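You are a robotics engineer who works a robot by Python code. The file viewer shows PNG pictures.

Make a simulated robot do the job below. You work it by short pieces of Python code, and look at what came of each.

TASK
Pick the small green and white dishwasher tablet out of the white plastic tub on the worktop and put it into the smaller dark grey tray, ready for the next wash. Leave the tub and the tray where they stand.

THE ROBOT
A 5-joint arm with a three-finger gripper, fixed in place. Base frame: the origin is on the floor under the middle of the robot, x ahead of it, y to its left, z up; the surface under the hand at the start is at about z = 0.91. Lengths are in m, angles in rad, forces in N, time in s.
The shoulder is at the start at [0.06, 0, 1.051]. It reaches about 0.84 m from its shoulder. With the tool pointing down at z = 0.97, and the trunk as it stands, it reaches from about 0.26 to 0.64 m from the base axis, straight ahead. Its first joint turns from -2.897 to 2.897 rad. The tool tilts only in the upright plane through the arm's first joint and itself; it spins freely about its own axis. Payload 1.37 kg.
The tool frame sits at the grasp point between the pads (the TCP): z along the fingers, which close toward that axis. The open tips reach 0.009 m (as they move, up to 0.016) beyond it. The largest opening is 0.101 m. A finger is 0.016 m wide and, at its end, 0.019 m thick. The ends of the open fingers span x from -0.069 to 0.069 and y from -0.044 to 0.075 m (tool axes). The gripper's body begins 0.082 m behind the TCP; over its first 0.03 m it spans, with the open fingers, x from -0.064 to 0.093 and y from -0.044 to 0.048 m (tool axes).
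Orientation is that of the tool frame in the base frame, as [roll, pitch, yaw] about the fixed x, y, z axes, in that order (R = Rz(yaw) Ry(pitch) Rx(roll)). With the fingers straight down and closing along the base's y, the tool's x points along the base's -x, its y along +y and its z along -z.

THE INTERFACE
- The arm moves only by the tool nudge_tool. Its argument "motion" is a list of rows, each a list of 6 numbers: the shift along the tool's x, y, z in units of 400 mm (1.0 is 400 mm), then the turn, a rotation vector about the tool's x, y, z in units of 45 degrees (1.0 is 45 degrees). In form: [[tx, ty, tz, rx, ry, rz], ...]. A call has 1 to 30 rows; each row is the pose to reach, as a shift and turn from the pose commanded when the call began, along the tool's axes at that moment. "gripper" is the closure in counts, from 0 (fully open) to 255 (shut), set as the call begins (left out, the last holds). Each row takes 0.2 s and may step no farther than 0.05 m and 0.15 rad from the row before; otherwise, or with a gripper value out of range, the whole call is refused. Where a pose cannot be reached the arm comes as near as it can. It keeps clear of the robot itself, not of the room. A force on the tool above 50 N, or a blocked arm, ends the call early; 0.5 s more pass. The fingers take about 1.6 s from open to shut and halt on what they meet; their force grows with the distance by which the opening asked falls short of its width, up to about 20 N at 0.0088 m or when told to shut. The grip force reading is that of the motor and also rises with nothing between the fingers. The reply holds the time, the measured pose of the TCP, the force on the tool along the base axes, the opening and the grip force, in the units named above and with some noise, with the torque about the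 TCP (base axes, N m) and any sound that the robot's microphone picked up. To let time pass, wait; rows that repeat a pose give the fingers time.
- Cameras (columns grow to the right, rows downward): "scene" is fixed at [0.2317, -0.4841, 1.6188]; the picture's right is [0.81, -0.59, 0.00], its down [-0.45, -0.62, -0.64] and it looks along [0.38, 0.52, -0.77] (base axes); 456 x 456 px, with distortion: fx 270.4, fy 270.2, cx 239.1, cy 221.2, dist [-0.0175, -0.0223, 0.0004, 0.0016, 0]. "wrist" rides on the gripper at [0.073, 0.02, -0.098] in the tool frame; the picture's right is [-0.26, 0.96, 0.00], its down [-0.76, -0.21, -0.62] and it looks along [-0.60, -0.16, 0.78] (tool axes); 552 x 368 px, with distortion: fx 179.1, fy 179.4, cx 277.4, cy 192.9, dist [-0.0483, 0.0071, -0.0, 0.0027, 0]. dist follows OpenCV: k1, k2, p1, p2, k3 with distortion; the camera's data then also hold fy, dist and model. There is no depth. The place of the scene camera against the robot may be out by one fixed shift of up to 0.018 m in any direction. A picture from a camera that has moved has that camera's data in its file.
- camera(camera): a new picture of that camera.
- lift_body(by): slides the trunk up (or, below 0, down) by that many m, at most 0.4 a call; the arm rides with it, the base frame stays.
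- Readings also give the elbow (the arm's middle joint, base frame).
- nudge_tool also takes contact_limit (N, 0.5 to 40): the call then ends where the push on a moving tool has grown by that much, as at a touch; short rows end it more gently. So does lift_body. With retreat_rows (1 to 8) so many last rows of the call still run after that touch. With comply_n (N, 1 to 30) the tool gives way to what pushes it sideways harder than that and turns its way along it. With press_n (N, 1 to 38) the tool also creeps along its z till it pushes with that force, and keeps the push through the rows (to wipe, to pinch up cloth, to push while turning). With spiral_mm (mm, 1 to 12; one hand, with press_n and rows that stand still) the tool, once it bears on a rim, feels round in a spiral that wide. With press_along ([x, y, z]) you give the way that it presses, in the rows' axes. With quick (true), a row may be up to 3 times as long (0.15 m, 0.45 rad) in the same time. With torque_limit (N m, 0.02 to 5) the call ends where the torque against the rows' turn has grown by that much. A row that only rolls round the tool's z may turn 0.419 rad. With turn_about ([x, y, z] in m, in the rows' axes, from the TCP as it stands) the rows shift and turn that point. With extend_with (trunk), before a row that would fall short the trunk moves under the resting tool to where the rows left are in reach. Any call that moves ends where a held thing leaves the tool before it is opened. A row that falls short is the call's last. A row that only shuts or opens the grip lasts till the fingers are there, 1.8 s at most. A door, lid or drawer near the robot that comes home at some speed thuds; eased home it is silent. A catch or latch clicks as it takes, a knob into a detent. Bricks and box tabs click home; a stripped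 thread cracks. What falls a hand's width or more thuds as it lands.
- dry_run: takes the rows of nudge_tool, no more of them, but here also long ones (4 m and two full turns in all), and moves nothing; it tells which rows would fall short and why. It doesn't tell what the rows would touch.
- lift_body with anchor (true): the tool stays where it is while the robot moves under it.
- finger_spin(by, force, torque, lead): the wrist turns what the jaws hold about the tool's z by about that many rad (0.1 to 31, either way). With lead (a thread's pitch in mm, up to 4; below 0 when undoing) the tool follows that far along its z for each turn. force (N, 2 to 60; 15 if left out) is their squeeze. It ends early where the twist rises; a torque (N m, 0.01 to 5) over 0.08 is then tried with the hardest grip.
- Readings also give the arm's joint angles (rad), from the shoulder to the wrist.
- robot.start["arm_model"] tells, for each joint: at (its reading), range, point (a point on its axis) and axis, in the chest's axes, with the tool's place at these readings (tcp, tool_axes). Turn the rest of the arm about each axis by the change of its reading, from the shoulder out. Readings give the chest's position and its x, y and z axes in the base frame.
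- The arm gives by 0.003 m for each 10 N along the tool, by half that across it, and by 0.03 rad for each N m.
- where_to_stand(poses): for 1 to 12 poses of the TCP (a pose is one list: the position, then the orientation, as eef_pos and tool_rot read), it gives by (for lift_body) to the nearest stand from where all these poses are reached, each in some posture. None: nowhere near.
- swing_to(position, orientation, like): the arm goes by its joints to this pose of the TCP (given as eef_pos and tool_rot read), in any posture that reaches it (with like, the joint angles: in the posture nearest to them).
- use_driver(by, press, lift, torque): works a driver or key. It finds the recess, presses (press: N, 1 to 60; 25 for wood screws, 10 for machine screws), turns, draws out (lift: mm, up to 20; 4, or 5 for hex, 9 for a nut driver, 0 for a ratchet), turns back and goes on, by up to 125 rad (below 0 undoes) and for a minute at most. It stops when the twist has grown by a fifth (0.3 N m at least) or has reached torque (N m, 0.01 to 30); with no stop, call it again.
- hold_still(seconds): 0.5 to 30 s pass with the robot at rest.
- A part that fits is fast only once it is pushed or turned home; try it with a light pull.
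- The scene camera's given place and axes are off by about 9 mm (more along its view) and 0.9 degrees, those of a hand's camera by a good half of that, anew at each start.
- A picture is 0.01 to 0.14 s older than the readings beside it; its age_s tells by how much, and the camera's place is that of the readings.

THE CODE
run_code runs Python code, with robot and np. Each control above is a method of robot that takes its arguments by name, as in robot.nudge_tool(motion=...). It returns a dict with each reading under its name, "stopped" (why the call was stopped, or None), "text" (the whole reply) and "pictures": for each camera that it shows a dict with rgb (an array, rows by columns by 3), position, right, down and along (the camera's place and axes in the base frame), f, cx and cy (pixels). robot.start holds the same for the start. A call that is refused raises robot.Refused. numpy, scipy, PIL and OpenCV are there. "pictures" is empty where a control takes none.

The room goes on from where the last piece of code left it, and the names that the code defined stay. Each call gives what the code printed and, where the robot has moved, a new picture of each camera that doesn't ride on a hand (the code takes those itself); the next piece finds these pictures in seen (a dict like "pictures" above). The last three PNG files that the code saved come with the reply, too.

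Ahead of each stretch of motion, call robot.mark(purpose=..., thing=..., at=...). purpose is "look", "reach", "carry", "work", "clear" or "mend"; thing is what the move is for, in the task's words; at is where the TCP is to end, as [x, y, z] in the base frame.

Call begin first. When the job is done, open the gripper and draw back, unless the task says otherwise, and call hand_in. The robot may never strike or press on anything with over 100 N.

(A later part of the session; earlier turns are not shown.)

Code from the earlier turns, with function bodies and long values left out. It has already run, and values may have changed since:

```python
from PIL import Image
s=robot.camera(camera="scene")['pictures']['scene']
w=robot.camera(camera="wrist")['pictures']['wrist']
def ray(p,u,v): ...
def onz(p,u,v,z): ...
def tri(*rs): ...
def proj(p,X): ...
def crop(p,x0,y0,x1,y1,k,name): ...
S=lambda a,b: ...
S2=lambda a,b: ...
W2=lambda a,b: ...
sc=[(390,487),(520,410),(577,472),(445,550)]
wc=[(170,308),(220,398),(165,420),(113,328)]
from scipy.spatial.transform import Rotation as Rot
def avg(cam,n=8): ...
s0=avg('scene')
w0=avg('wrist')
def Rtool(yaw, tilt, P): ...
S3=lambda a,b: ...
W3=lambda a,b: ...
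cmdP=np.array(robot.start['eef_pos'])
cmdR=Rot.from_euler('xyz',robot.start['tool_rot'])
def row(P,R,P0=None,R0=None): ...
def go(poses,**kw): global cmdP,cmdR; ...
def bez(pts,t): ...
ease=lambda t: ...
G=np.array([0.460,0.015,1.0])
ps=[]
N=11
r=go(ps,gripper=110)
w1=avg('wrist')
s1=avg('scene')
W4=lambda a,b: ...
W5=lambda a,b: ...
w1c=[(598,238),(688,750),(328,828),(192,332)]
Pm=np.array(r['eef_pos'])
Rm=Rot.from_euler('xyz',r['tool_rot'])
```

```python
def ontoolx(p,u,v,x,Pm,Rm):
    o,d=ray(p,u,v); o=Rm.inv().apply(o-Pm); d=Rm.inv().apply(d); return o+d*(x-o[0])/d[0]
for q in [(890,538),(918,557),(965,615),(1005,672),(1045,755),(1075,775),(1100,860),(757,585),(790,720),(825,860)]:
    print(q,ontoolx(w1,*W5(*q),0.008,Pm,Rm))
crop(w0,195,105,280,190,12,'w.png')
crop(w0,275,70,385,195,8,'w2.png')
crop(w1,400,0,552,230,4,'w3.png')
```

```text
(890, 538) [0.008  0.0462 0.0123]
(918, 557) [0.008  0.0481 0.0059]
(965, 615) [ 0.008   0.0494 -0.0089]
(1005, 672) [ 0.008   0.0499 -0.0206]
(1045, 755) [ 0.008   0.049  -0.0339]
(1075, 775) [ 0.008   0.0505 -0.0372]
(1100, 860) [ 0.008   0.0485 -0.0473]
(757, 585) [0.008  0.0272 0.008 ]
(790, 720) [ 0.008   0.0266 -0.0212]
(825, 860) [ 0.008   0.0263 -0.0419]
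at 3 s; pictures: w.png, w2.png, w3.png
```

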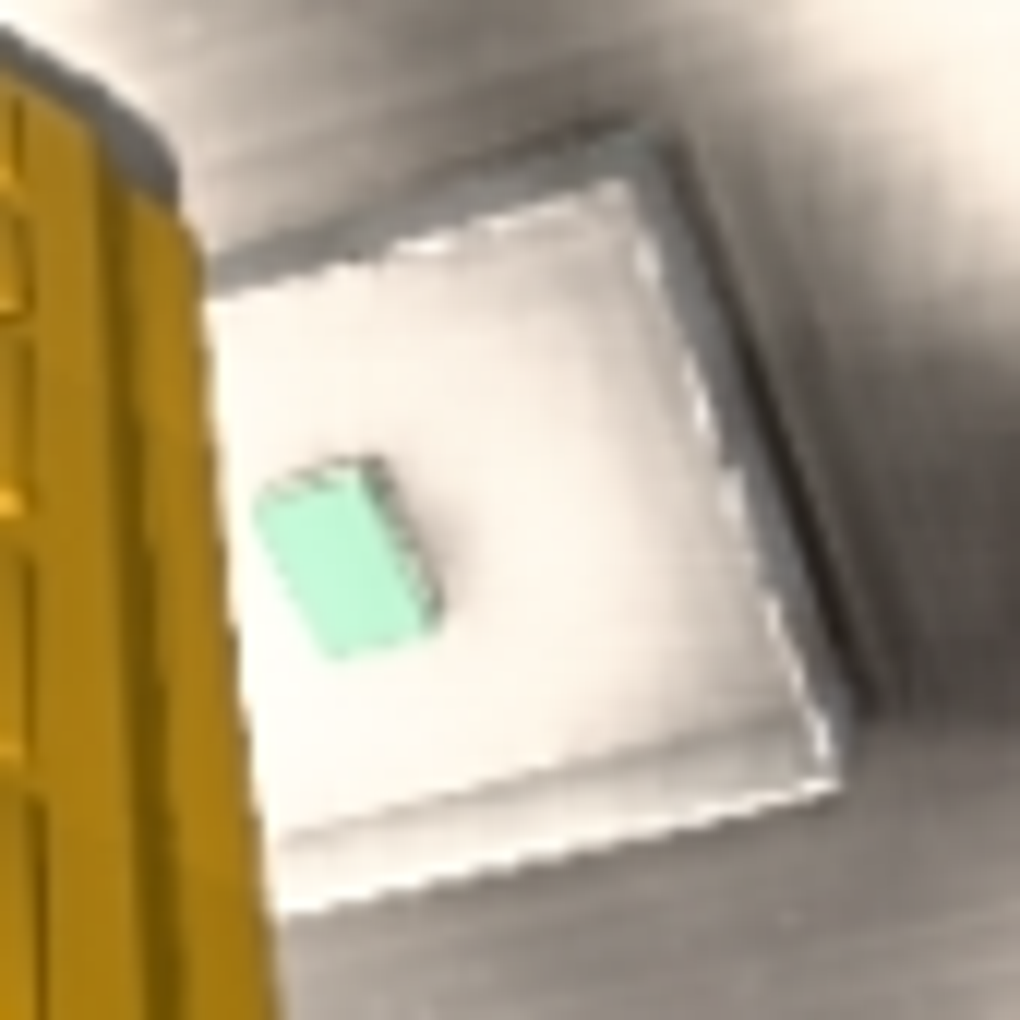

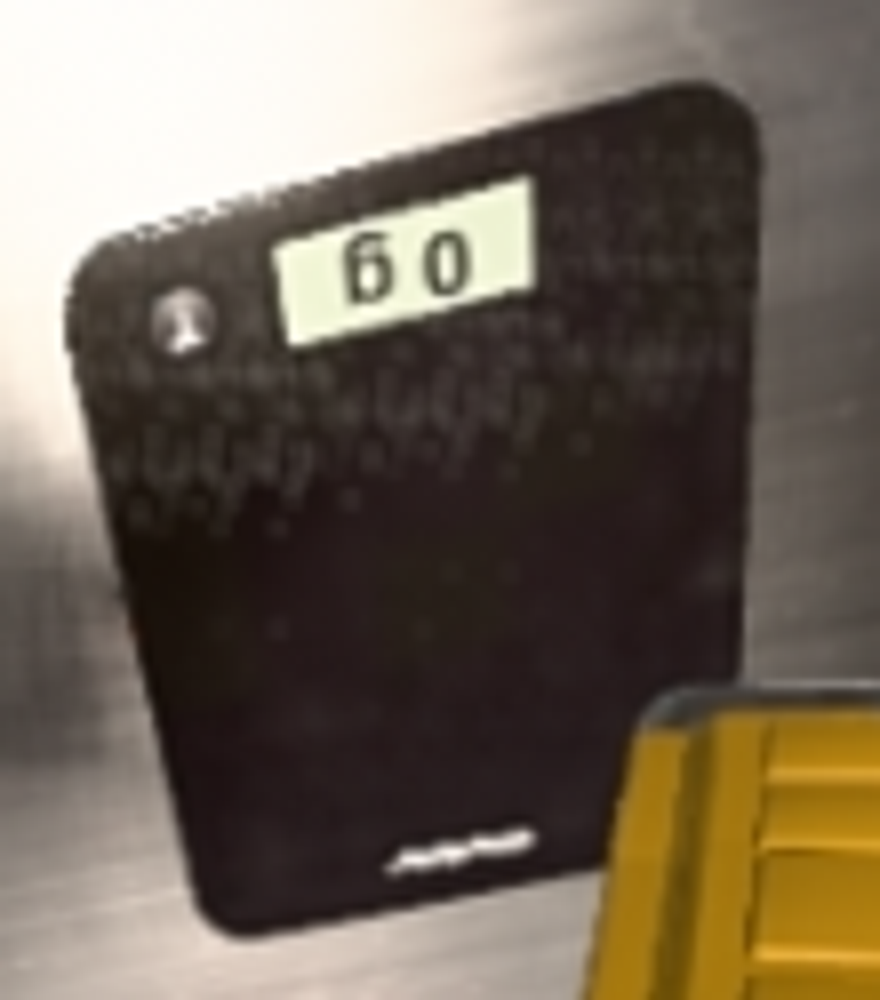

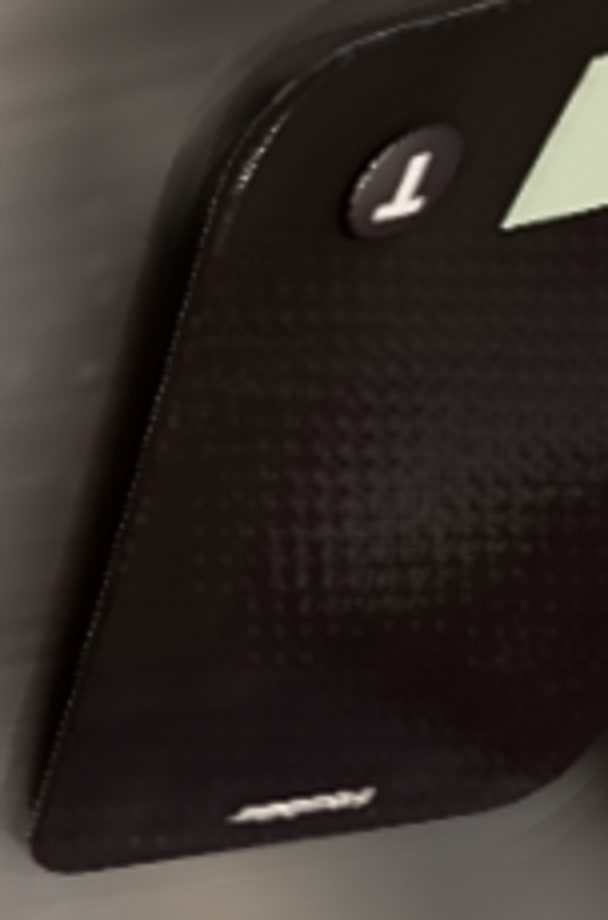

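```python
from scipy.optimize import least_squares
C=lambda x0,y0,k:(lambda a,b:(x0+(a+.5)/k-.5,y0+(b+.5)/k-.5))
A0=C(195,105,12);B0=C(275,70,8);B1=C(400,0,4)
views={'s':(s0,None),'w0':(w0,Rot.from_euler('xyz',robot.start['tool_rot'])),'w1':(w1,Rm)}
obs={
'd1':{'w0':B0(272,245),'w1':B1(593,58),'s':S(125,361)},
'd2':{'w0':B0(290,349),'w1':B1(500,230),'s':S(160,342)},
'logo':{'w0':B0(462,851),'w1':B1(303,804),'s':S(364,211)},
'T':{'w0':B0(184,322),'w1':B1(406,182),'s':S(160,373)},
'tubA':{'w0':A0(630,176),'w1':W5(1082,42),'s':S2(70,320)},
'tubB':{'w0':A0(842,790),'w1':W5(1026,694),'s':S2(497,105)},
'tubD':{'w1':W5(38,315),'s':S2(440,805)},
't1':{'w0':A0(358,478),'w1':W4(598,242),'s':S2(390,487)},
't2':{'w0':A0(428,630),'w1':W4(684,750),'s':S2(520,410)},
't3':{'w0':A0(332,664),'w1':W4(328,828),'s':S2(575,470)},
't4':{'w0':A0(252,512),'w1':W4(192,336),'s':S2(443,545)},
'trA':{'w0':W3(462,285),'s':S3(165,355)},
'trB':{'w0':W3(630,690),'s':S3(625,155)},
'trC':{'w0':W3(268,722),'s':S3(840,392)},
}
def adj(name,x):
    p,Rt=views[name]; q=dict(p)
    if Rt is None: dp=x[0:3]; dR=Rot.from_rotvec(x[3:6])
    else: dp=Rt.apply(x[6:9]); dR=Rot.from_rotvec(Rt.apply(x[9:12]))
    q['position']=p['position']+dp
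    for k in('right','down','along'): q[k]=dR.apply(p[k])
    return q
def bundle():
    names=list(obs)
    X0=[tri(*[ray(views[v][0],*uv) for v,uv in obs[n].items()])[0] for n in names]
    def f(x):
        cams={v:adj(v,x) for v in views}; X=dict(zip(names,x[12:].reshape(-1,3))); res=[]
        for n in names:
            for v,uv in obs[n].items(): res+=list((proj(cams[v],X[n])[0]-uv)/0.5)
        res+=list(x[0:3]/0.009)+list(x[3:6]/0.01)+list(x[6:9]/0.003)+list(x[9:12]/0.006)
        for grp in (['tubA','tubB','tubD'],['t1','t2','t3','t4'],[n for n in names if n.startswith('tr')],['d1','d2','logo']):
            for a,b in zip(grp,grp[1:]): res.append((X[a][2]-X[b][2])/0.0005)
        return np.array(res)
    o=least_squares(f,np.r_[np.zeros(12),np.ravel(X0)],x_scale=0.01)
    cov=np.linalg.inv(o.jac.T@o.jac); sd=np.sqrt(np.diag(cov))
    print('cost',o.cost,'cams',o.x[:12])
    for i,n in enumerate(names): print(n,o.x[12+3*i:15+3*i],sd[12+3*i:15+3*i])
    return o.x,dict(zip(names,o.x[12:].reshape(-1,3)))
xb,XB=bundle()
w1a=adj('w1',xb); s0a=adj('s',xb)
for z in (0.908,0.911,0.914,0.917):
    print(z,'tab bottom',onz(w1a,*W4(585,198),z),'far floor',onz(w1a,*W5(750,648),z),'left floor',onz(w1a,*W5(972,150),z),'tubD bottom',onz(s0a,*S2(455,885),z))
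```

```text
cost 11.35191936689368 cams [ 0.0027 -0.0069 -0.0013  0.0032  0.0071 -0.0037  0.0003  0.0008 -0.0001
  0.0045 -0.0005 -0.0002]
d1 [0.4044 0.2259 0.9248] [0.0032 0.0033 0.003 ]
d2 [0.4288 0.2261 0.9248] [0.0032 0.0032 0.003 ]
logo [0.5909 0.2555 0.9248] [0.0034 0.0033 0.0031]
T [0.416  0.2018 0.9265] [0.0031 0.0033 0.0031]
tubA [0.4034 0.1018 0.9421] [0.003  0.0032 0.0032]
tubB [0.5216 0.101  0.9422] [0.0032 0.0032 0.0032]
tubD [ 0.4026 -0.0643  0.9421] [0.0029 0.003  0.0033]
t1 [0.4434 0.0302 0.9249] [0.003  0.003  0.0035]
t2 [0.4776 0.0294 0.9249] [0.0031 0.003  0.0035]
t3 [0.4784 0.0053 0.9249] [0.0031 0.003  0.0035]
t4 [0.4436 0.0055 0.9248] [0.003  0.003  0.0035]
trA [ 0.6446 -0.0406  0.9265] [0.0037 0.0033 0.0042]
trB [ 0.7293 -0.0517  0.9265] [0.0042 0.0035 0.0042]
trC [ 0.7225 -0.1082  0.9265] [0.0041 0.0035 0.0042]
0.908 tab bottom [0.446  0.0297 0.908 ] far floor [0.5205 0.0453 0.908 ] left floor [0.4201 0.0979 0.908 ] tubD bottom [ 0.4019 -0.0634  0.908 ]
0.911 tab bottom [0.445  0.0298 0.911 ] far floor [0.5184 0.0452 0.911 ] left floor [0.4196 0.0969 0.911 ] tubD bottom [ 0.4011 -0.0652  0.911 ]
0.914 tab bottom [0.4441 0.0299 0.914 ] far floor [0.5163 0.045  0.914 ] left floor [0.419 0.096 0.914] tubD bottom [ 0.4004 -0.067   0.914 ]
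0.917 tab bottom [0.4432 0.03   0.917 ] far floor [0.5142 0.0449 0.917 ] left floor [0.4185 0.095  0.917 ] tubD bottom [ 0.3997 -0.0688  0.917 ]
at 3 s; pictures: none, as the robot has not moved
```

```python
P0=cmdP.copy(); G=np.array([0.4598,0.0132,0.9345]); ps=[]; N=6
for i in range(1,N+1):
    t=ease(i/N); P=bez([P0,[G[0],G[1],0.975],G],t); ps.append((P,Rtool(0.045*(1-min(1,1.5*t))-0.005*t,0,P)))
robot.mark(purpose="reach",thing="dishwasher tablet",at=list(G))
r=go(ps,gripper=130)
w2=avg('wrist'); s2=avg('scene')
r2=robot.camera(camera='wrist'); print(r2['text'])
Image.fromarray(w2['rgb']).resize((1104,736),Image.BICUBIC).save('w.png')
crop(w2,215,120,345,230,8,'w2.png')
crop(s2,160,170,250,270,10,'s.png')
```

```text
clock: 4.3
eef_pos: [0.4621, 0.0165, 0.9336]
tool_rot: [-3.14, 0.001, 3.14]
wrist_force: [0.6, -0.1, 0.3]
wrist_torque: [0.01, 0.0, 0.02]
grip_width: 0.0484
grasp_force: 2.0
joint angles: [-0.038, 0.499, 0.0, 1.861, 0.0, 0.784, 0.04]
elbow: [0.2534, 0.0078, 1.3346]
joints allow a turn about the tool's z of: [2.967, -2.967]
trunk travel left (down, up): [-0.45, 0.14]
chest position: [-0.0004, 0.0002, 1.0514]
chest axes: [[1.0, 0.0, 0.0], [0.0, 1.0, -0.0007], [0.0, 0.0007, 1.0]]
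taken
at 4 s; pictures: scene, w.png, w2.png, s.png
```

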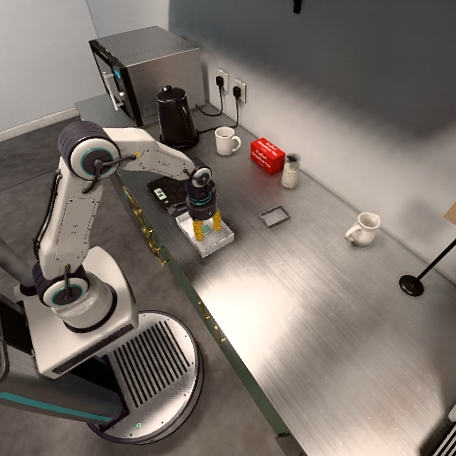

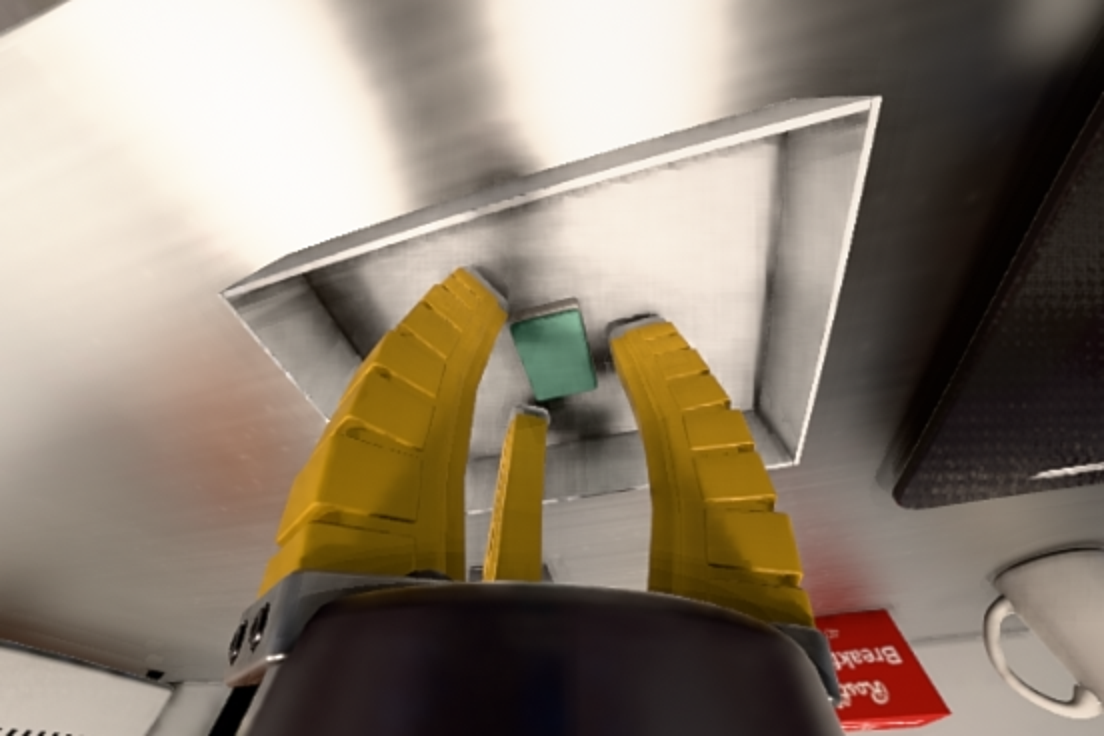

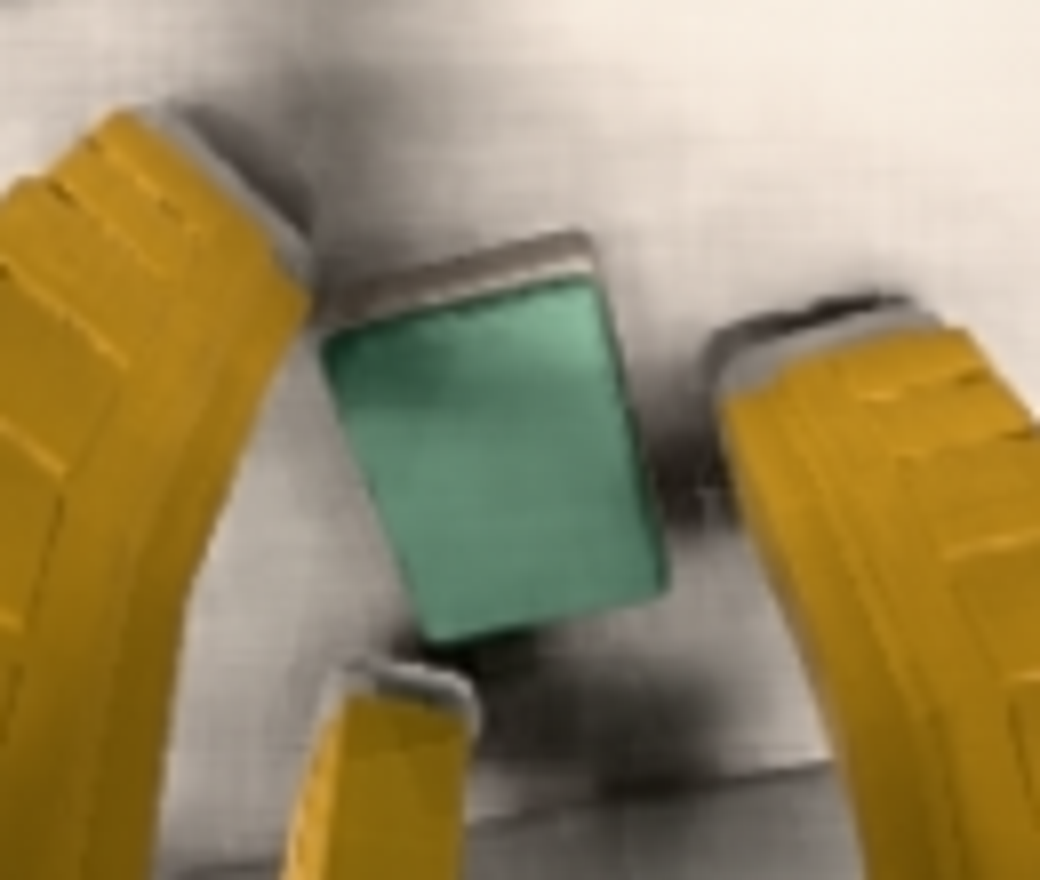

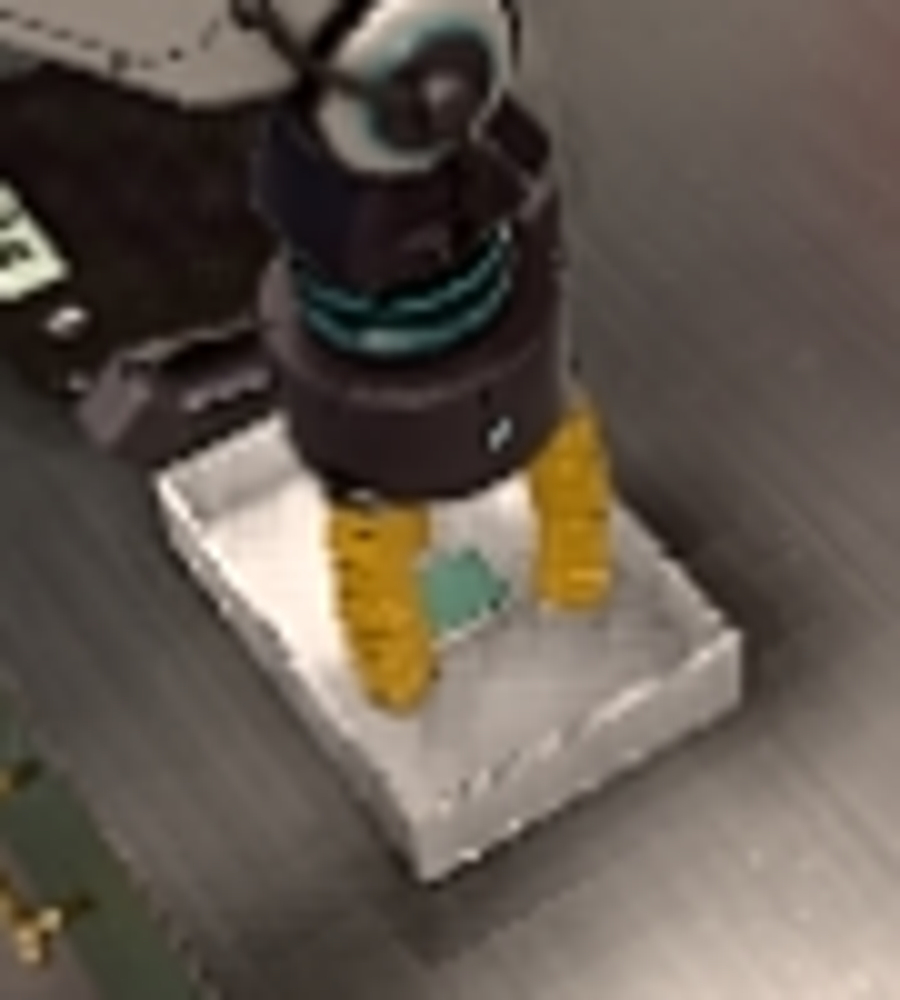

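```python
Pm2=np.array(r['eef_pos']);Rm2=Rot.from_euler('xyz',r['tool_rot'])
print(w2['position'],w2['position']-Rm2.apply([0.073,0.02,-0.098]), w1['position']-Rm.apply([0.073,0.02,-0.098]),w0['position']-views['w0'][1].apply([0.073,0.02,-0.098]))
D=C(215,120,8);F=C(0,0,2)
views['w2']=(w2,Rm2)
obs['t1']['w2']=D(597,277);obs['t2']['w2']=D(667,592);obs['t3']['w2']=D(428,648);obs['t4']['w2']=D(318,345)
obs['tubA']['w2']=F(881,96);obs['tubB']['w2']=F(799,464);obs['tubD']['w2']=F(219,293)
xb,XB=bundle()
w2a=adj('w2',xb);w1a=adj('w1',xb)
for z in (0.908,0.911,0.914,0.917):
    print(z,'tab bottom',onz(w2a,*D(585,232),z),'floor corner',onz(w2a,*F(754,410),z),'w1 far',onz(w1a,*W5(750,648),z)[0],'w1 left',onz(w1a,*W5(972,150),z)[1])
for q in [(135,105),(308,275),(718,385),(925,308),(345,672),(474,695)]:
    print(q,[onz(w2a,*D(*q),Pm2[2]-d) for d in (0.012,0.016)])
```

```text
[0.3903 0.036  1.032 ] [0.4634 0.0157 0.9341] [0.4606 0.0177 0.9991] [0.3918 0.1685 1.2058]
cost 28.475628869727263 cams [-0.0015 -0.0115  0.0002  0.0028  0.0085 -0.0008  0.0064 -0.0005 -0.0002
  0.0083  0.0008 -0.0023]
d1 [0.3977 0.2236 0.9243] [0.0027 0.0027 0.003 ]
d2 [0.4221 0.2238 0.9243] [0.0027 0.0027 0.003 ]
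logo [0.5838 0.2533 0.9243] [0.0029 0.0028 0.003 ]
T [0.4093 0.1994 0.9263] [0.0027 0.0028 0.0031]
tubA [0.3978 0.0996 0.9405] [0.0026 0.0027 0.003 ]
tubB [0.5162 0.0989 0.941 ] [0.0027 0.0026 0.003 ]
tubD [ 0.3964 -0.0676  0.9412] [0.0026 0.0027 0.003 ]
t1 [0.4374 0.0279 0.9236] [0.0026 0.0026 0.0031]
t2 [0.4718 0.027  0.9236] [0.0026 0.0026 0.0031]
t3 [0.4726 0.0026 0.9235] [0.0026 0.0026 0.0031]
t4 [0.4376 0.0032 0.9235] [0.0026 0.0026 0.0031]
trA [ 0.6392 -0.0432  0.926 ] [0.0032 0.0029 0.0037]
trB [ 0.724  -0.0541  0.926 ] [0.0036 0.003  0.0037]
trC [ 0.7175 -0.1108  0.926 ] [0.0035 0.0031 0.0037]
0.908 tab bottom [0.4403 0.0267 0.908 ] floor corner [0.5164 0.0945 0.908 ] w1 far 0.5140760794759591 w1 left 0.09573268310087187
0.911 tab bottom [0.4389 0.0269 0.911 ] floor corner [0.5132 0.0931 0.911 ] w1 far 0.5119593398215024 w1 left 0.09475742821981657
0.914 tab bottom [0.4375 0.0271 0.914 ] floor corner [0.51   0.0916 0.914 ] w1 far 0.5098426001670457 w1 left 0.0937821733387613
0.917 tab bottom [0.4362 0.0273 0.917 ] floor corner [0.5068 0.0902 0.917 ] w1 far 0.5077258605125891 w1 left 0.09280691845770601
(135, 105) [array([ 0.4143, -0.004 ,  0.9216]), array([ 0.4154, -0.0054,  0.9176])]
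(308, 275) [array([0.4317, 0.0042, 0.9216]), array([0.4335, 0.0031, 0.9176])]
(718, 385) [array([0.4513, 0.0357, 0.9216]), array([0.4537, 0.0357, 0.9176])]
(925, 308) [array([0.4483, 0.0541, 0.9216]), array([0.4507, 0.0548, 0.9176])]
(345, 672) [array([ 0.475 , -0.0076,  0.9216]), array([ 0.4783, -0.0092,  0.9176])]
(474, 695) [array([0.4815, 0.0045, 0.9216]), array([0.4851, 0.0033, 0.9176])]
at 4 s; pictures: none, as the robot has not moved
```

```python
G=cmdP+np.array([-0.002,-0.0018,-0.005]); R=cmdR
robot.mark(purpose="reach",thing="dishwasher tablet",at=list(G))
r=go([((cmdP+G)/2,R),(G,R)],contact_limit=3)
if r['stopped'] is None:
    r=go([(G,R)],gripper=180)
w3=avg('wrist')
crop(w3,215,120,345,230,8,'w2.png')
```

```text
clock: 5.1
eef_pos: [0.4605, 0.0143, 0.9292]
tool_rot: [-3.14, -0.001, 3.14]
wrist_force: [0.4, 0.2, -0.2]
wrist_torque: [0.0, -0.02, 0.01]
grip_width: 0.0484
grasp_force: 3.5
joint angles: [-0.031, 0.503, 0.0, 1.878, 0.0, 0.761, 0.033]
elbow: [0.2538, 0.0035, 1.3273]
joints allow a turn about the tool's z of: [2.967, -2.967]
trunk travel left (down, up): [-0.45, 0.14]
chest position: [-0.0004, 0.0001, 1.0514]
chest axes: [[1.0, 0.0, 0.0], [0.0, 1.0, -0.0007], [0.0, 0.0007, 1.0]]
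clock: 6.1
eef_pos: [0.4598, 0.014, 0.9288]
tool_rot: [-3.14, 0.001, 3.14]
wrist_force: [0.4, -0.2, 1.0]
mean force: [-0.04, -0.19, 0.41]
wrist_torque: [0.03, -0.02, 0.0]
grip_width: 0.0328
grasp_force: 12.0
joint angles: [-0.033, 0.503, 0.0, 1.878, 0.0, 0.761, 0.035]
elbow: [0.2538, 0.0035, 1.3273]
joints allow a turn about the tool's z of: [2.967, -2.967]
trunk travel left (down, up): [-0.45, 0.14]
chest position: [-0.0005, 0.0002, 1.0514]
chest axes: [[1.0, 0.0, 0.0001], [0.0, 1.0, -0.0007], [-0.0001, 0.0007, 1.0]]
at 6 s; pictures: scene, w2.png
```

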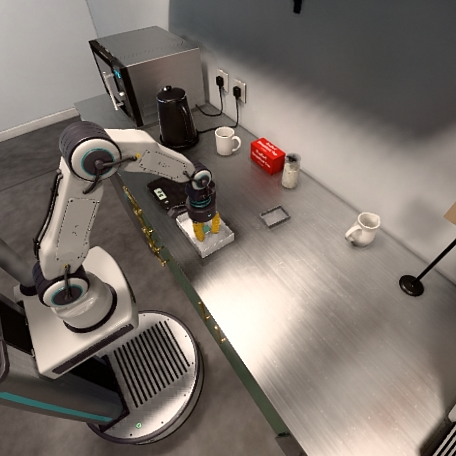

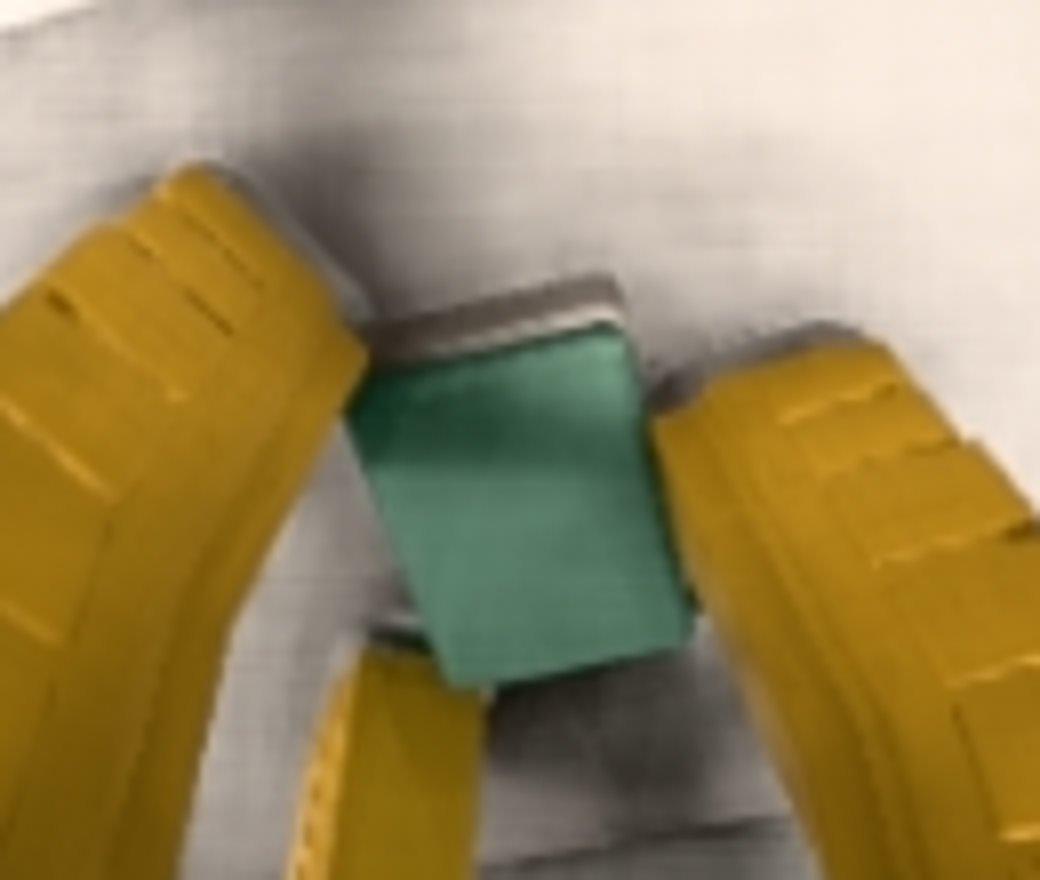

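```python
print('shaker',onz(s0,290,183,0.91))
cmdP=np.array([0.4602,0.0142,0.929]); P0=cmdP.copy()
T=np.array([0.683,-0.074,0.966]); ps=[]; N=15
for i in range(1,N+1):
    t=ease(i/N)
    P=bez([P0,P0+[0,0,0.08],P0+[0,0,0.11],[T[0]-0.02,T[1]+0.005,1.02],T],t)
    u=np.clip((P[0]-0.475)/(T[0]-0.475),0,1)
    ps.append((P,Rtool(-0.005-0.122*u,np.radians(12)*u,P)))
print(np.array([p for p,_ in ps])); print(np.linalg.norm(np.diff([cmdP]+[p for p,_ in ps],axis=0),axis=1))
d=robot.dry_run(motion=[row(P,R) for P,R in ps])['text']; print(d)
if 'every row is in reach' in d:
    robot.mark(purpose="carry",thing="dishwasher tablet",at=[0.683,-0.074,0.942])
    r=go(ps)
    w4=avg('wrist'); s4=avg('scene')
    Image.fromarray(w4['rgb']).resize((1104,736),Image.BICUBIC).save('w.png')
    crop(w4,195,100,365,240,6,'w2.png')
    crop(s4,235,165,315,245,12,'s.png')
```

```text
shaker [0.8532 0.0308 0.91  ]
[[ 0.4602  0.0142  0.9325]
 [ 0.4603  0.0142  0.9423]
 [ 0.4609  0.0139  0.9568]
 [ 0.4634  0.0129  0.9738]
 [ 0.4706  0.01    0.9904]
 [ 0.4853  0.004   1.0041]
 [ 0.5094 -0.0058  1.013 ]
 [ 0.5421 -0.0191  1.0161]
 [ 0.5797 -0.0342  1.0134]
 [ 0.6163 -0.0488  1.0061]
 [ 0.6463 -0.0606  0.9957]
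 [ 0.6667 -0.0684  0.9847]
 [ 0.6776 -0.0723  0.9749]
 [ 0.682  -0.0737  0.9683]
 [ 0.683  -0.074   0.966 ]]
[0.0035 0.0098 0.0146 0.0172 0.0183 0.021  0.0275 0.0355 0.0406 0.0401
 0.0339 0.0244 0.0152 0.0081 0.0026]
every row is in reach
clock: 10.2
eef_pos: [0.6819, -0.0776, 0.9636]
tool_rot: [-3.14, 0.206, 3.014]
wrist_force: [1.0, 0.6, -0.1]
wrist_torque: [0.01, -0.05, 0.02]
grip_width: 0.0326
grasp_force: 12.2
joint angles: [0.124, 1.07, 0.0, 0.588, 0.0, 1.276, 0.003]
elbow: [0.3725, -0.038, 1.1846]
joints allow a turn about the tool's z of: [2.967, -2.967]
trunk travel left (down, up): [-0.45, 0.14]
chest position: [0.0021, 0.001, 1.0504]
chest axes: [[1.0, 0.0, -0.0006], [0.0, 1.0, -0.0005], [0.0006, 0.0005, 1.0]]
at 10 s; pictures: scene, w.png, w2.png, s.png
```

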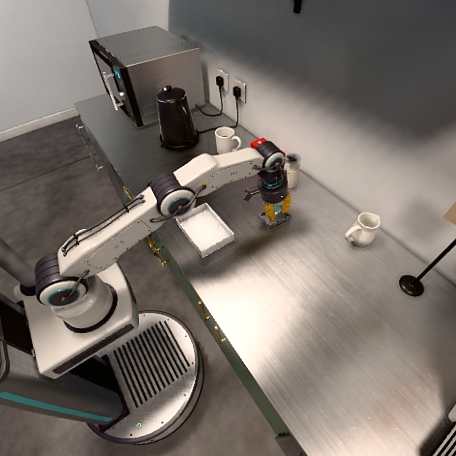

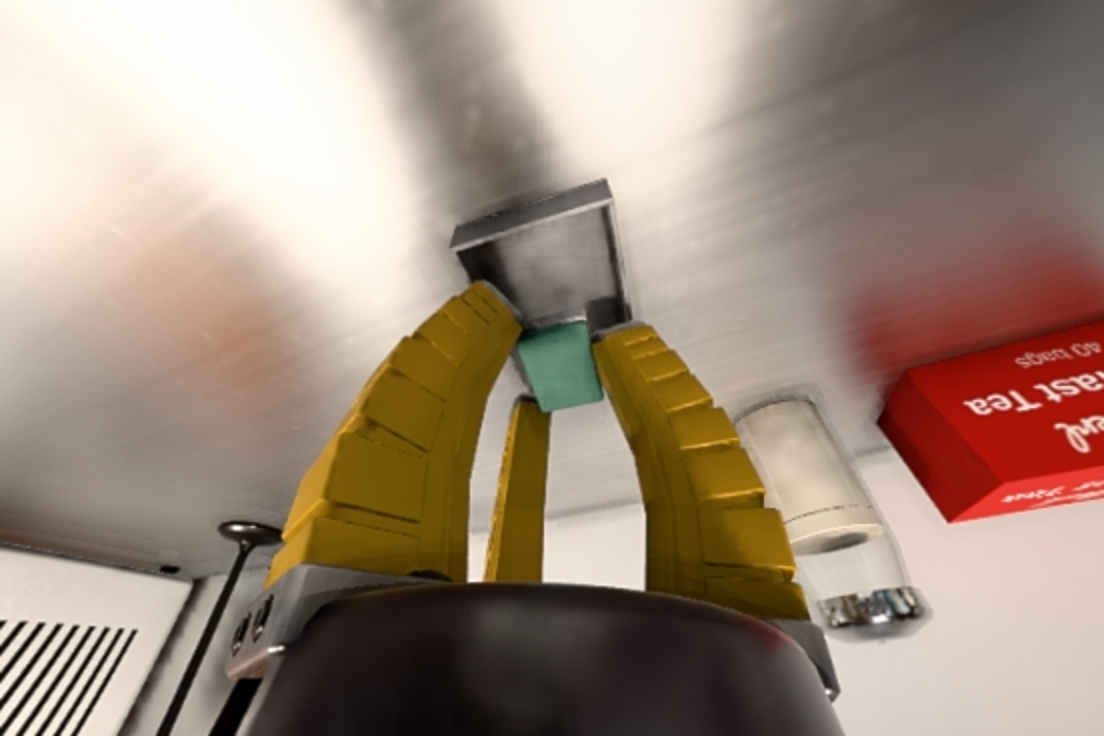

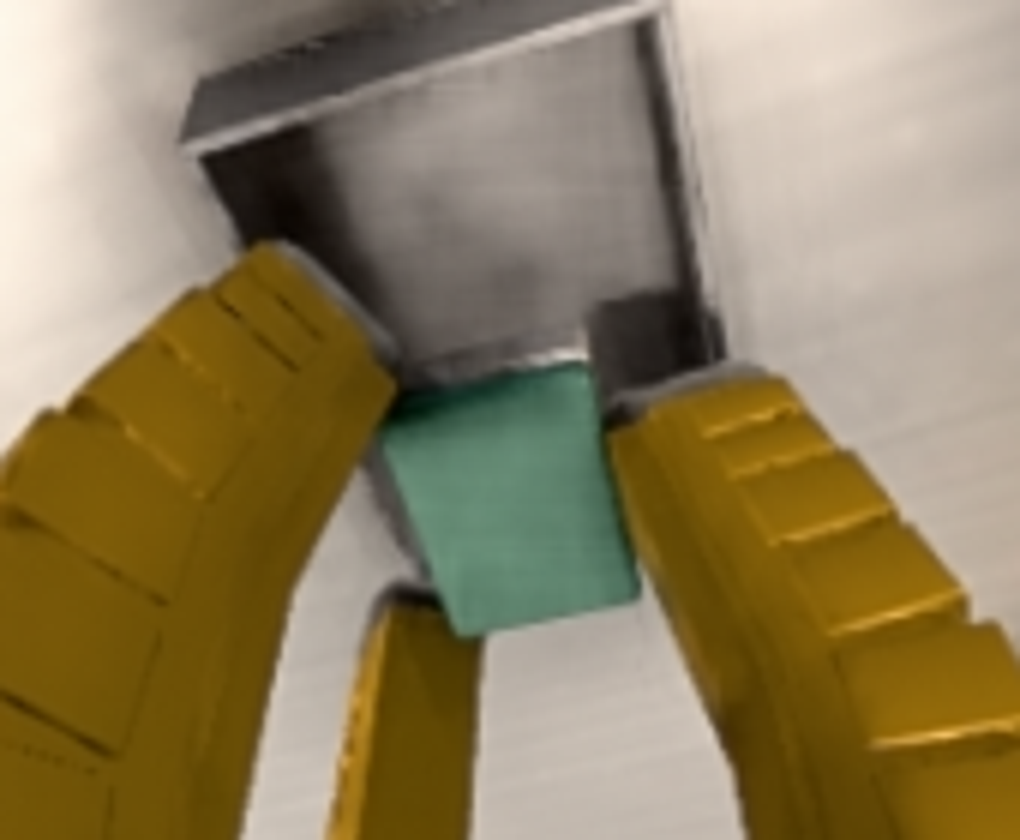

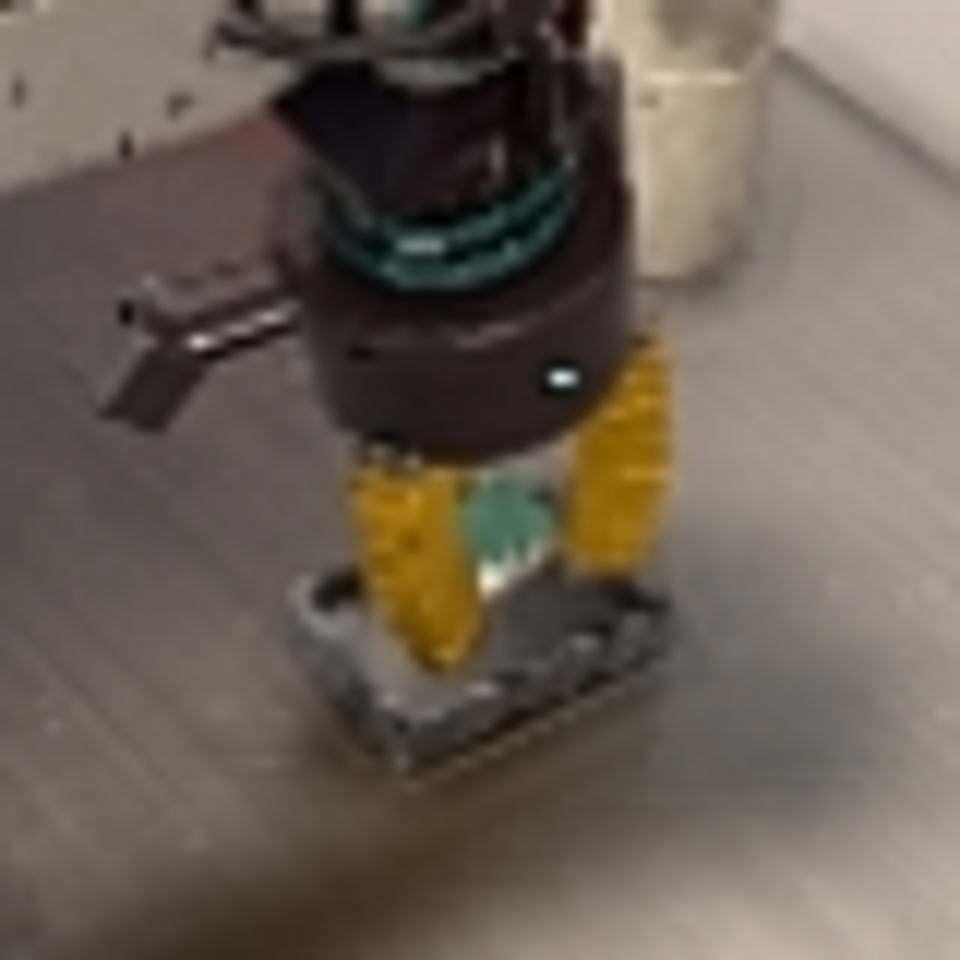

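```python
Pm4=np.array(r['eef_pos']);Rm4=Rot.from_euler('xyz',r['tool_rot'])
print(w4['position']-Rm4.apply([0.073,0.02,-0.098]))
crop(w4,215,80,330,175,9,'w2.png')
crop(w4,235,145,330,215,11,'w3.png')
crop(w3,235,145,330,215,11,'w4.png')
```

```text
[ 0.6836 -0.0757  0.9646]
at 10 s; pictures: w2.png, w3.png, w4.png
```

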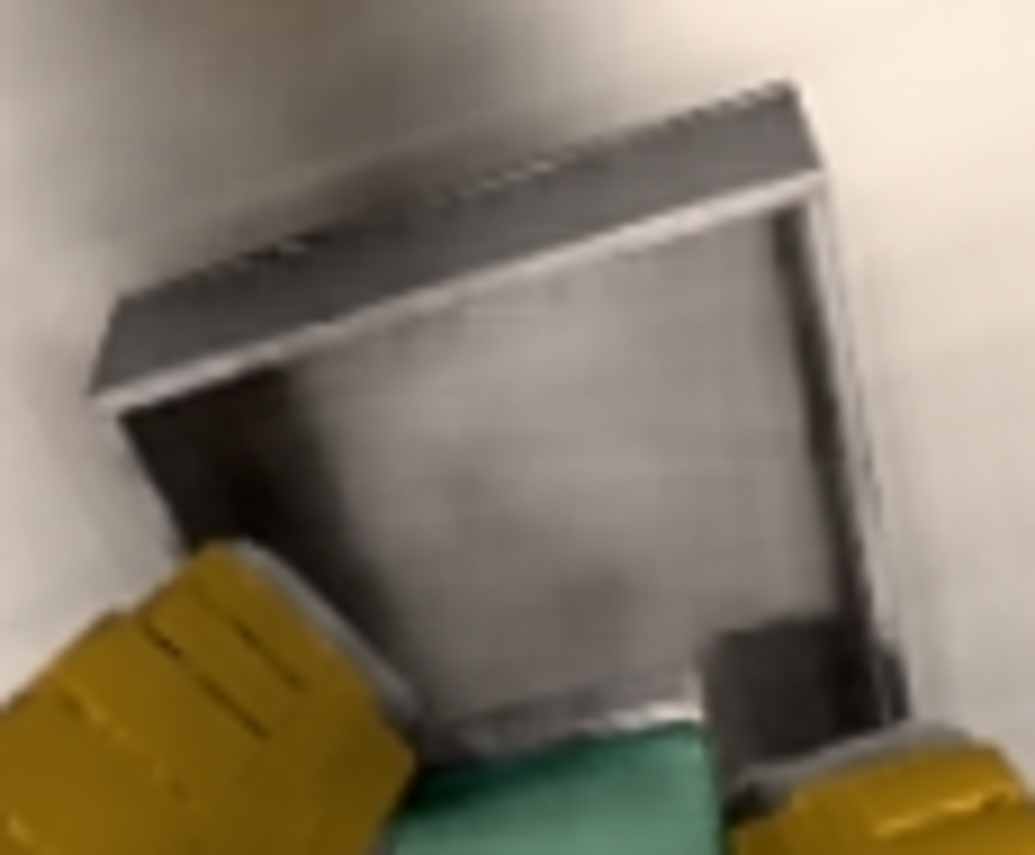

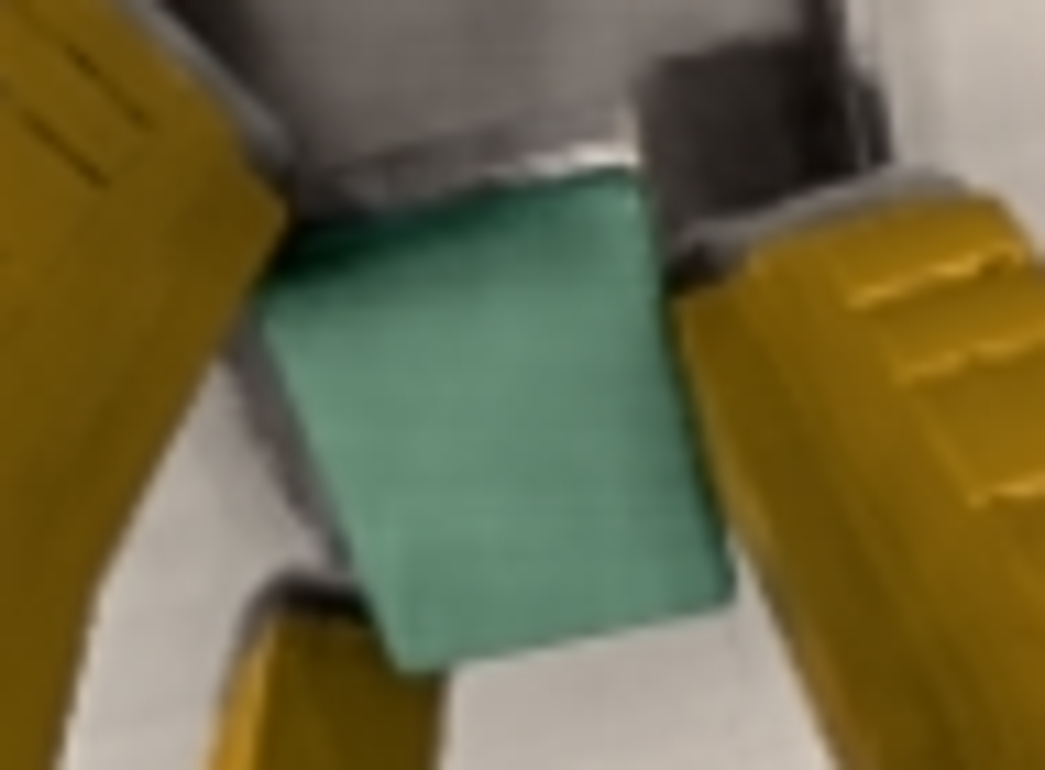

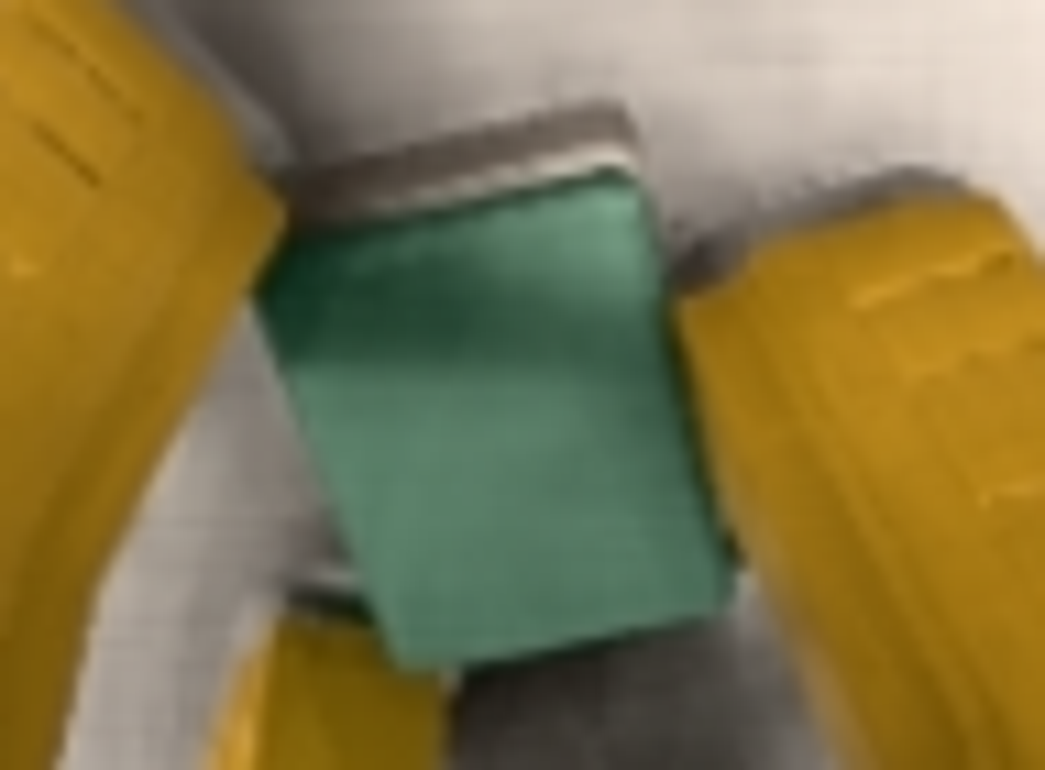

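```python
E=C(215,80,9);H=C(235,145,11)
views['w4']=(w4,Rm4)
obs['trA']['w4']=E(825,168)
obs['trD']={'w4':E(85,398),'s':S3(370,622)}
obs['bA']={'w4':E(792,78),'w0':W3(470,205)}
obs['bD']={'w4':E(120,298),'s':S3(382,672)}
xb,XB=bundle()
w4a=adj('w4',xb); w3v=dict(w3); views['w3']=(w3,Rm2); w3a=adj('w3',xb)
for zr in (0.922,0.925,0.928):
    print(zr,'outer',onz(w4a,*E(825,168),zr),onz(w4a,*E(85,398),zr),'inner',onz(w4a,*E(803,203),zr),onz(w4a,*E(118,415),zr),'left inner',onz(w4a,*E(880,700),zr),'right outer',onz(w4a,*H(300,530),zr))
for zb in (0.906,0.909,0.912): print(zb,onz(w4a,*E(792,78),zb),onz(w4a,*E(120,298),zb))
# hand features in the tool frame and in the world, through the same camera
Pt=w4['position']-Rm4.apply([0.073,0.02,-0.098])
def ontoolz(p,u,v,z):
    o,d=ray(p,u,v); ot=Rm4.inv().apply(o-Pt); dt=Rm4.inv().apply(d); k=(z-ot[2])/dt[2]; return ot+dt*k,o+d*k
for n,q,z in [('t1',H(638,170),0.0055),('t2',H(735,600),0.0055),('t3',H(400,675),0.0055),('f2 outer',E(230,538),0.015),('f1 outer',E(950,725),0.015),('f1 inner',H(680,240),0.012),('f3',H(265,585),0.012)]:
    print(n,*ontoolz(w4a,*q,z))
```

```text
cost 36.54009459859641 cams [ 0.0009 -0.0144  0.0031  0.0012  0.0056  0.0058  0.0053 -0.0034 -0.0027
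  0.0088  0.0033 -0.0094]
d1 [0.3972 0.2211 0.9264] [0.0027 0.0026 0.0029]
d2 [0.4216 0.2215 0.9263] [0.0027 0.0026 0.0029]
logo [0.5832 0.2519 0.9262] [0.0028 0.0027 0.0029]
T [0.409  0.1969 0.9285] [0.0026 0.0027 0.003 ]
tubA [0.3982 0.0969 0.9428] [0.0025 0.0026 0.0029]
tubB [0.5166 0.0969 0.9432] [0.0027 0.0025 0.0028]
tubD [ 0.398  -0.0707  0.9435] [0.0025 0.0026 0.0029]
t1 [0.4384 0.0253 0.9257] [0.0025 0.0025 0.003 ]
t2 [0.4728 0.0247 0.9257] [0.0026 0.0025 0.003 ]
t3 [0.4739 0.0002 0.9257] [0.0026 0.0025 0.003 ]
t4 [0.4388 0.0006 0.9256] [0.0025 0.0025 0.003 ]
trA [ 0.6424 -0.0426  0.9275] [0.0028 0.0025 0.0035]
trB [ 0.7265 -0.0541  0.9274] [0.0034 0.0029 0.0035]
trC [ 0.7203 -0.111   0.9274] [0.0033 0.0029 0.0035]
trD [ 0.6364 -0.1012  0.9273] [0.0027 0.0026 0.0035]
bA [ 0.64   -0.0428  0.9163] [0.003  0.0025 0.0043]
bD [ 0.6369 -0.1012  0.9095] [0.0027 0.0027 0.004 ]
0.922 outer [ 0.6449 -0.0424  0.922 ] [ 0.6385 -0.1035  0.922 ] inner [ 0.6468 -0.0446  0.922 ] [ 0.6409 -0.1019  0.922 ] left inner [ 0.6964 -0.0506  0.922 ] right outer [ 0.7213 -0.1122  0.922 ]
0.925 outer [ 0.6436 -0.0425  0.925 ] [ 0.6374 -0.1022  0.925 ] inner [ 0.6454 -0.0447  0.925 ] [ 0.6397 -0.1006  0.925 ] left inner [ 0.6939 -0.0505  0.925 ] right outer [ 0.7181 -0.1107  0.925 ]
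0.928 outer [ 0.6423 -0.0426  0.928 ] [ 0.6362 -0.1008  0.928 ] inner [ 0.6441 -0.0447  0.928 ] [ 0.6384 -0.0992  0.928 ] left inner [ 0.6913 -0.0504  0.928 ] right outer [ 0.715  -0.1091  0.928 ]
0.906 [ 0.6441 -0.0424  0.906 ] [ 0.6381 -0.1025  0.906 ]
0.909 [ 0.6429 -0.0425  0.909 ] [ 0.637  -0.1013  0.909 ]
0.912 [ 0.6417 -0.0426  0.912 ] [ 0.636  -0.1001  0.912 ]
t1 [0.0216 0.0111 0.0055] [ 0.6652 -0.0622  0.9548]
t2 [-0.0132  0.0107  0.0055] [ 0.6989 -0.0669  0.9619]
t3 [-0.0142 -0.0142  0.0055] [ 0.6967 -0.0917  0.9622]
f2 outer [ 0.0406 -0.0203  0.015 ] [ 0.6446 -0.0912  0.9417]
f1 outer [0.0114 0.0297 0.015 ] [ 0.6793 -0.0452  0.9476]
f1 inner [0.0124 0.0123 0.012 ] [ 0.6755 -0.0623  0.9503]
f3 [-0.0086 -0.0233  0.012 ] [ 0.6914 -0.1003  0.9547]
at 10 s; pictures: none, as the robot has not moved
```

```python
P0=cmdP.copy(); T=P0+np.array([0.0067,0.0055,-0.0195]); ps=[]
for t in (0.3,0.6,0.85,1.0):
    P=bez([P0,[T[0],T[1],P0[2]-0.008],T],t); ps.append((P,Rtool(-0.125,np.radians(12),P)))
d=robot.dry_run(motion=[row(P,R) for P,R in ps])['text']; print(d)
if 'every row is in reach' in d:
    robot.mark(purpose="carry",thing="dishwasher tablet",at=list(T))
    r=go(ps,contact_limit=2.5)
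    w5=avg('wrist'); s5=avg('scene')
    crop(w5,195,100,365,240,6,'w2.png')
    crop(s5,245,180,305,240,16,'s.png')
```

```text
every row is in reach
clock: 11.5
eef_pos: [0.6874, -0.0706, 0.9457]
tool_rot: [-3.141, 0.206, 3.014]
wrist_force: [0.5, -0.9, -0.3]
wrist_torque: [-0.01, 0.0, -0.03]
grip_width: 0.0326
grasp_force: 11.3
joint angles: [0.113, 1.107, 0.0, 0.576, 0.0, 1.251, 0.014]
elbow: [0.3776, -0.0348, 1.1694]
joints allow a turn about the tool's z of: [2.967, -2.967]
trunk travel left (down, up): [-0.45, 0.14]
chest position: [0.0021, 0.001, 1.0504]
chest axes: [[1.0, 0.0, -0.0006], [0.0, 1.0, -0.0005], [0.0006, 0.0005, 1.0]]
at 12 s; pictures: scene, w2.png, s.png
```

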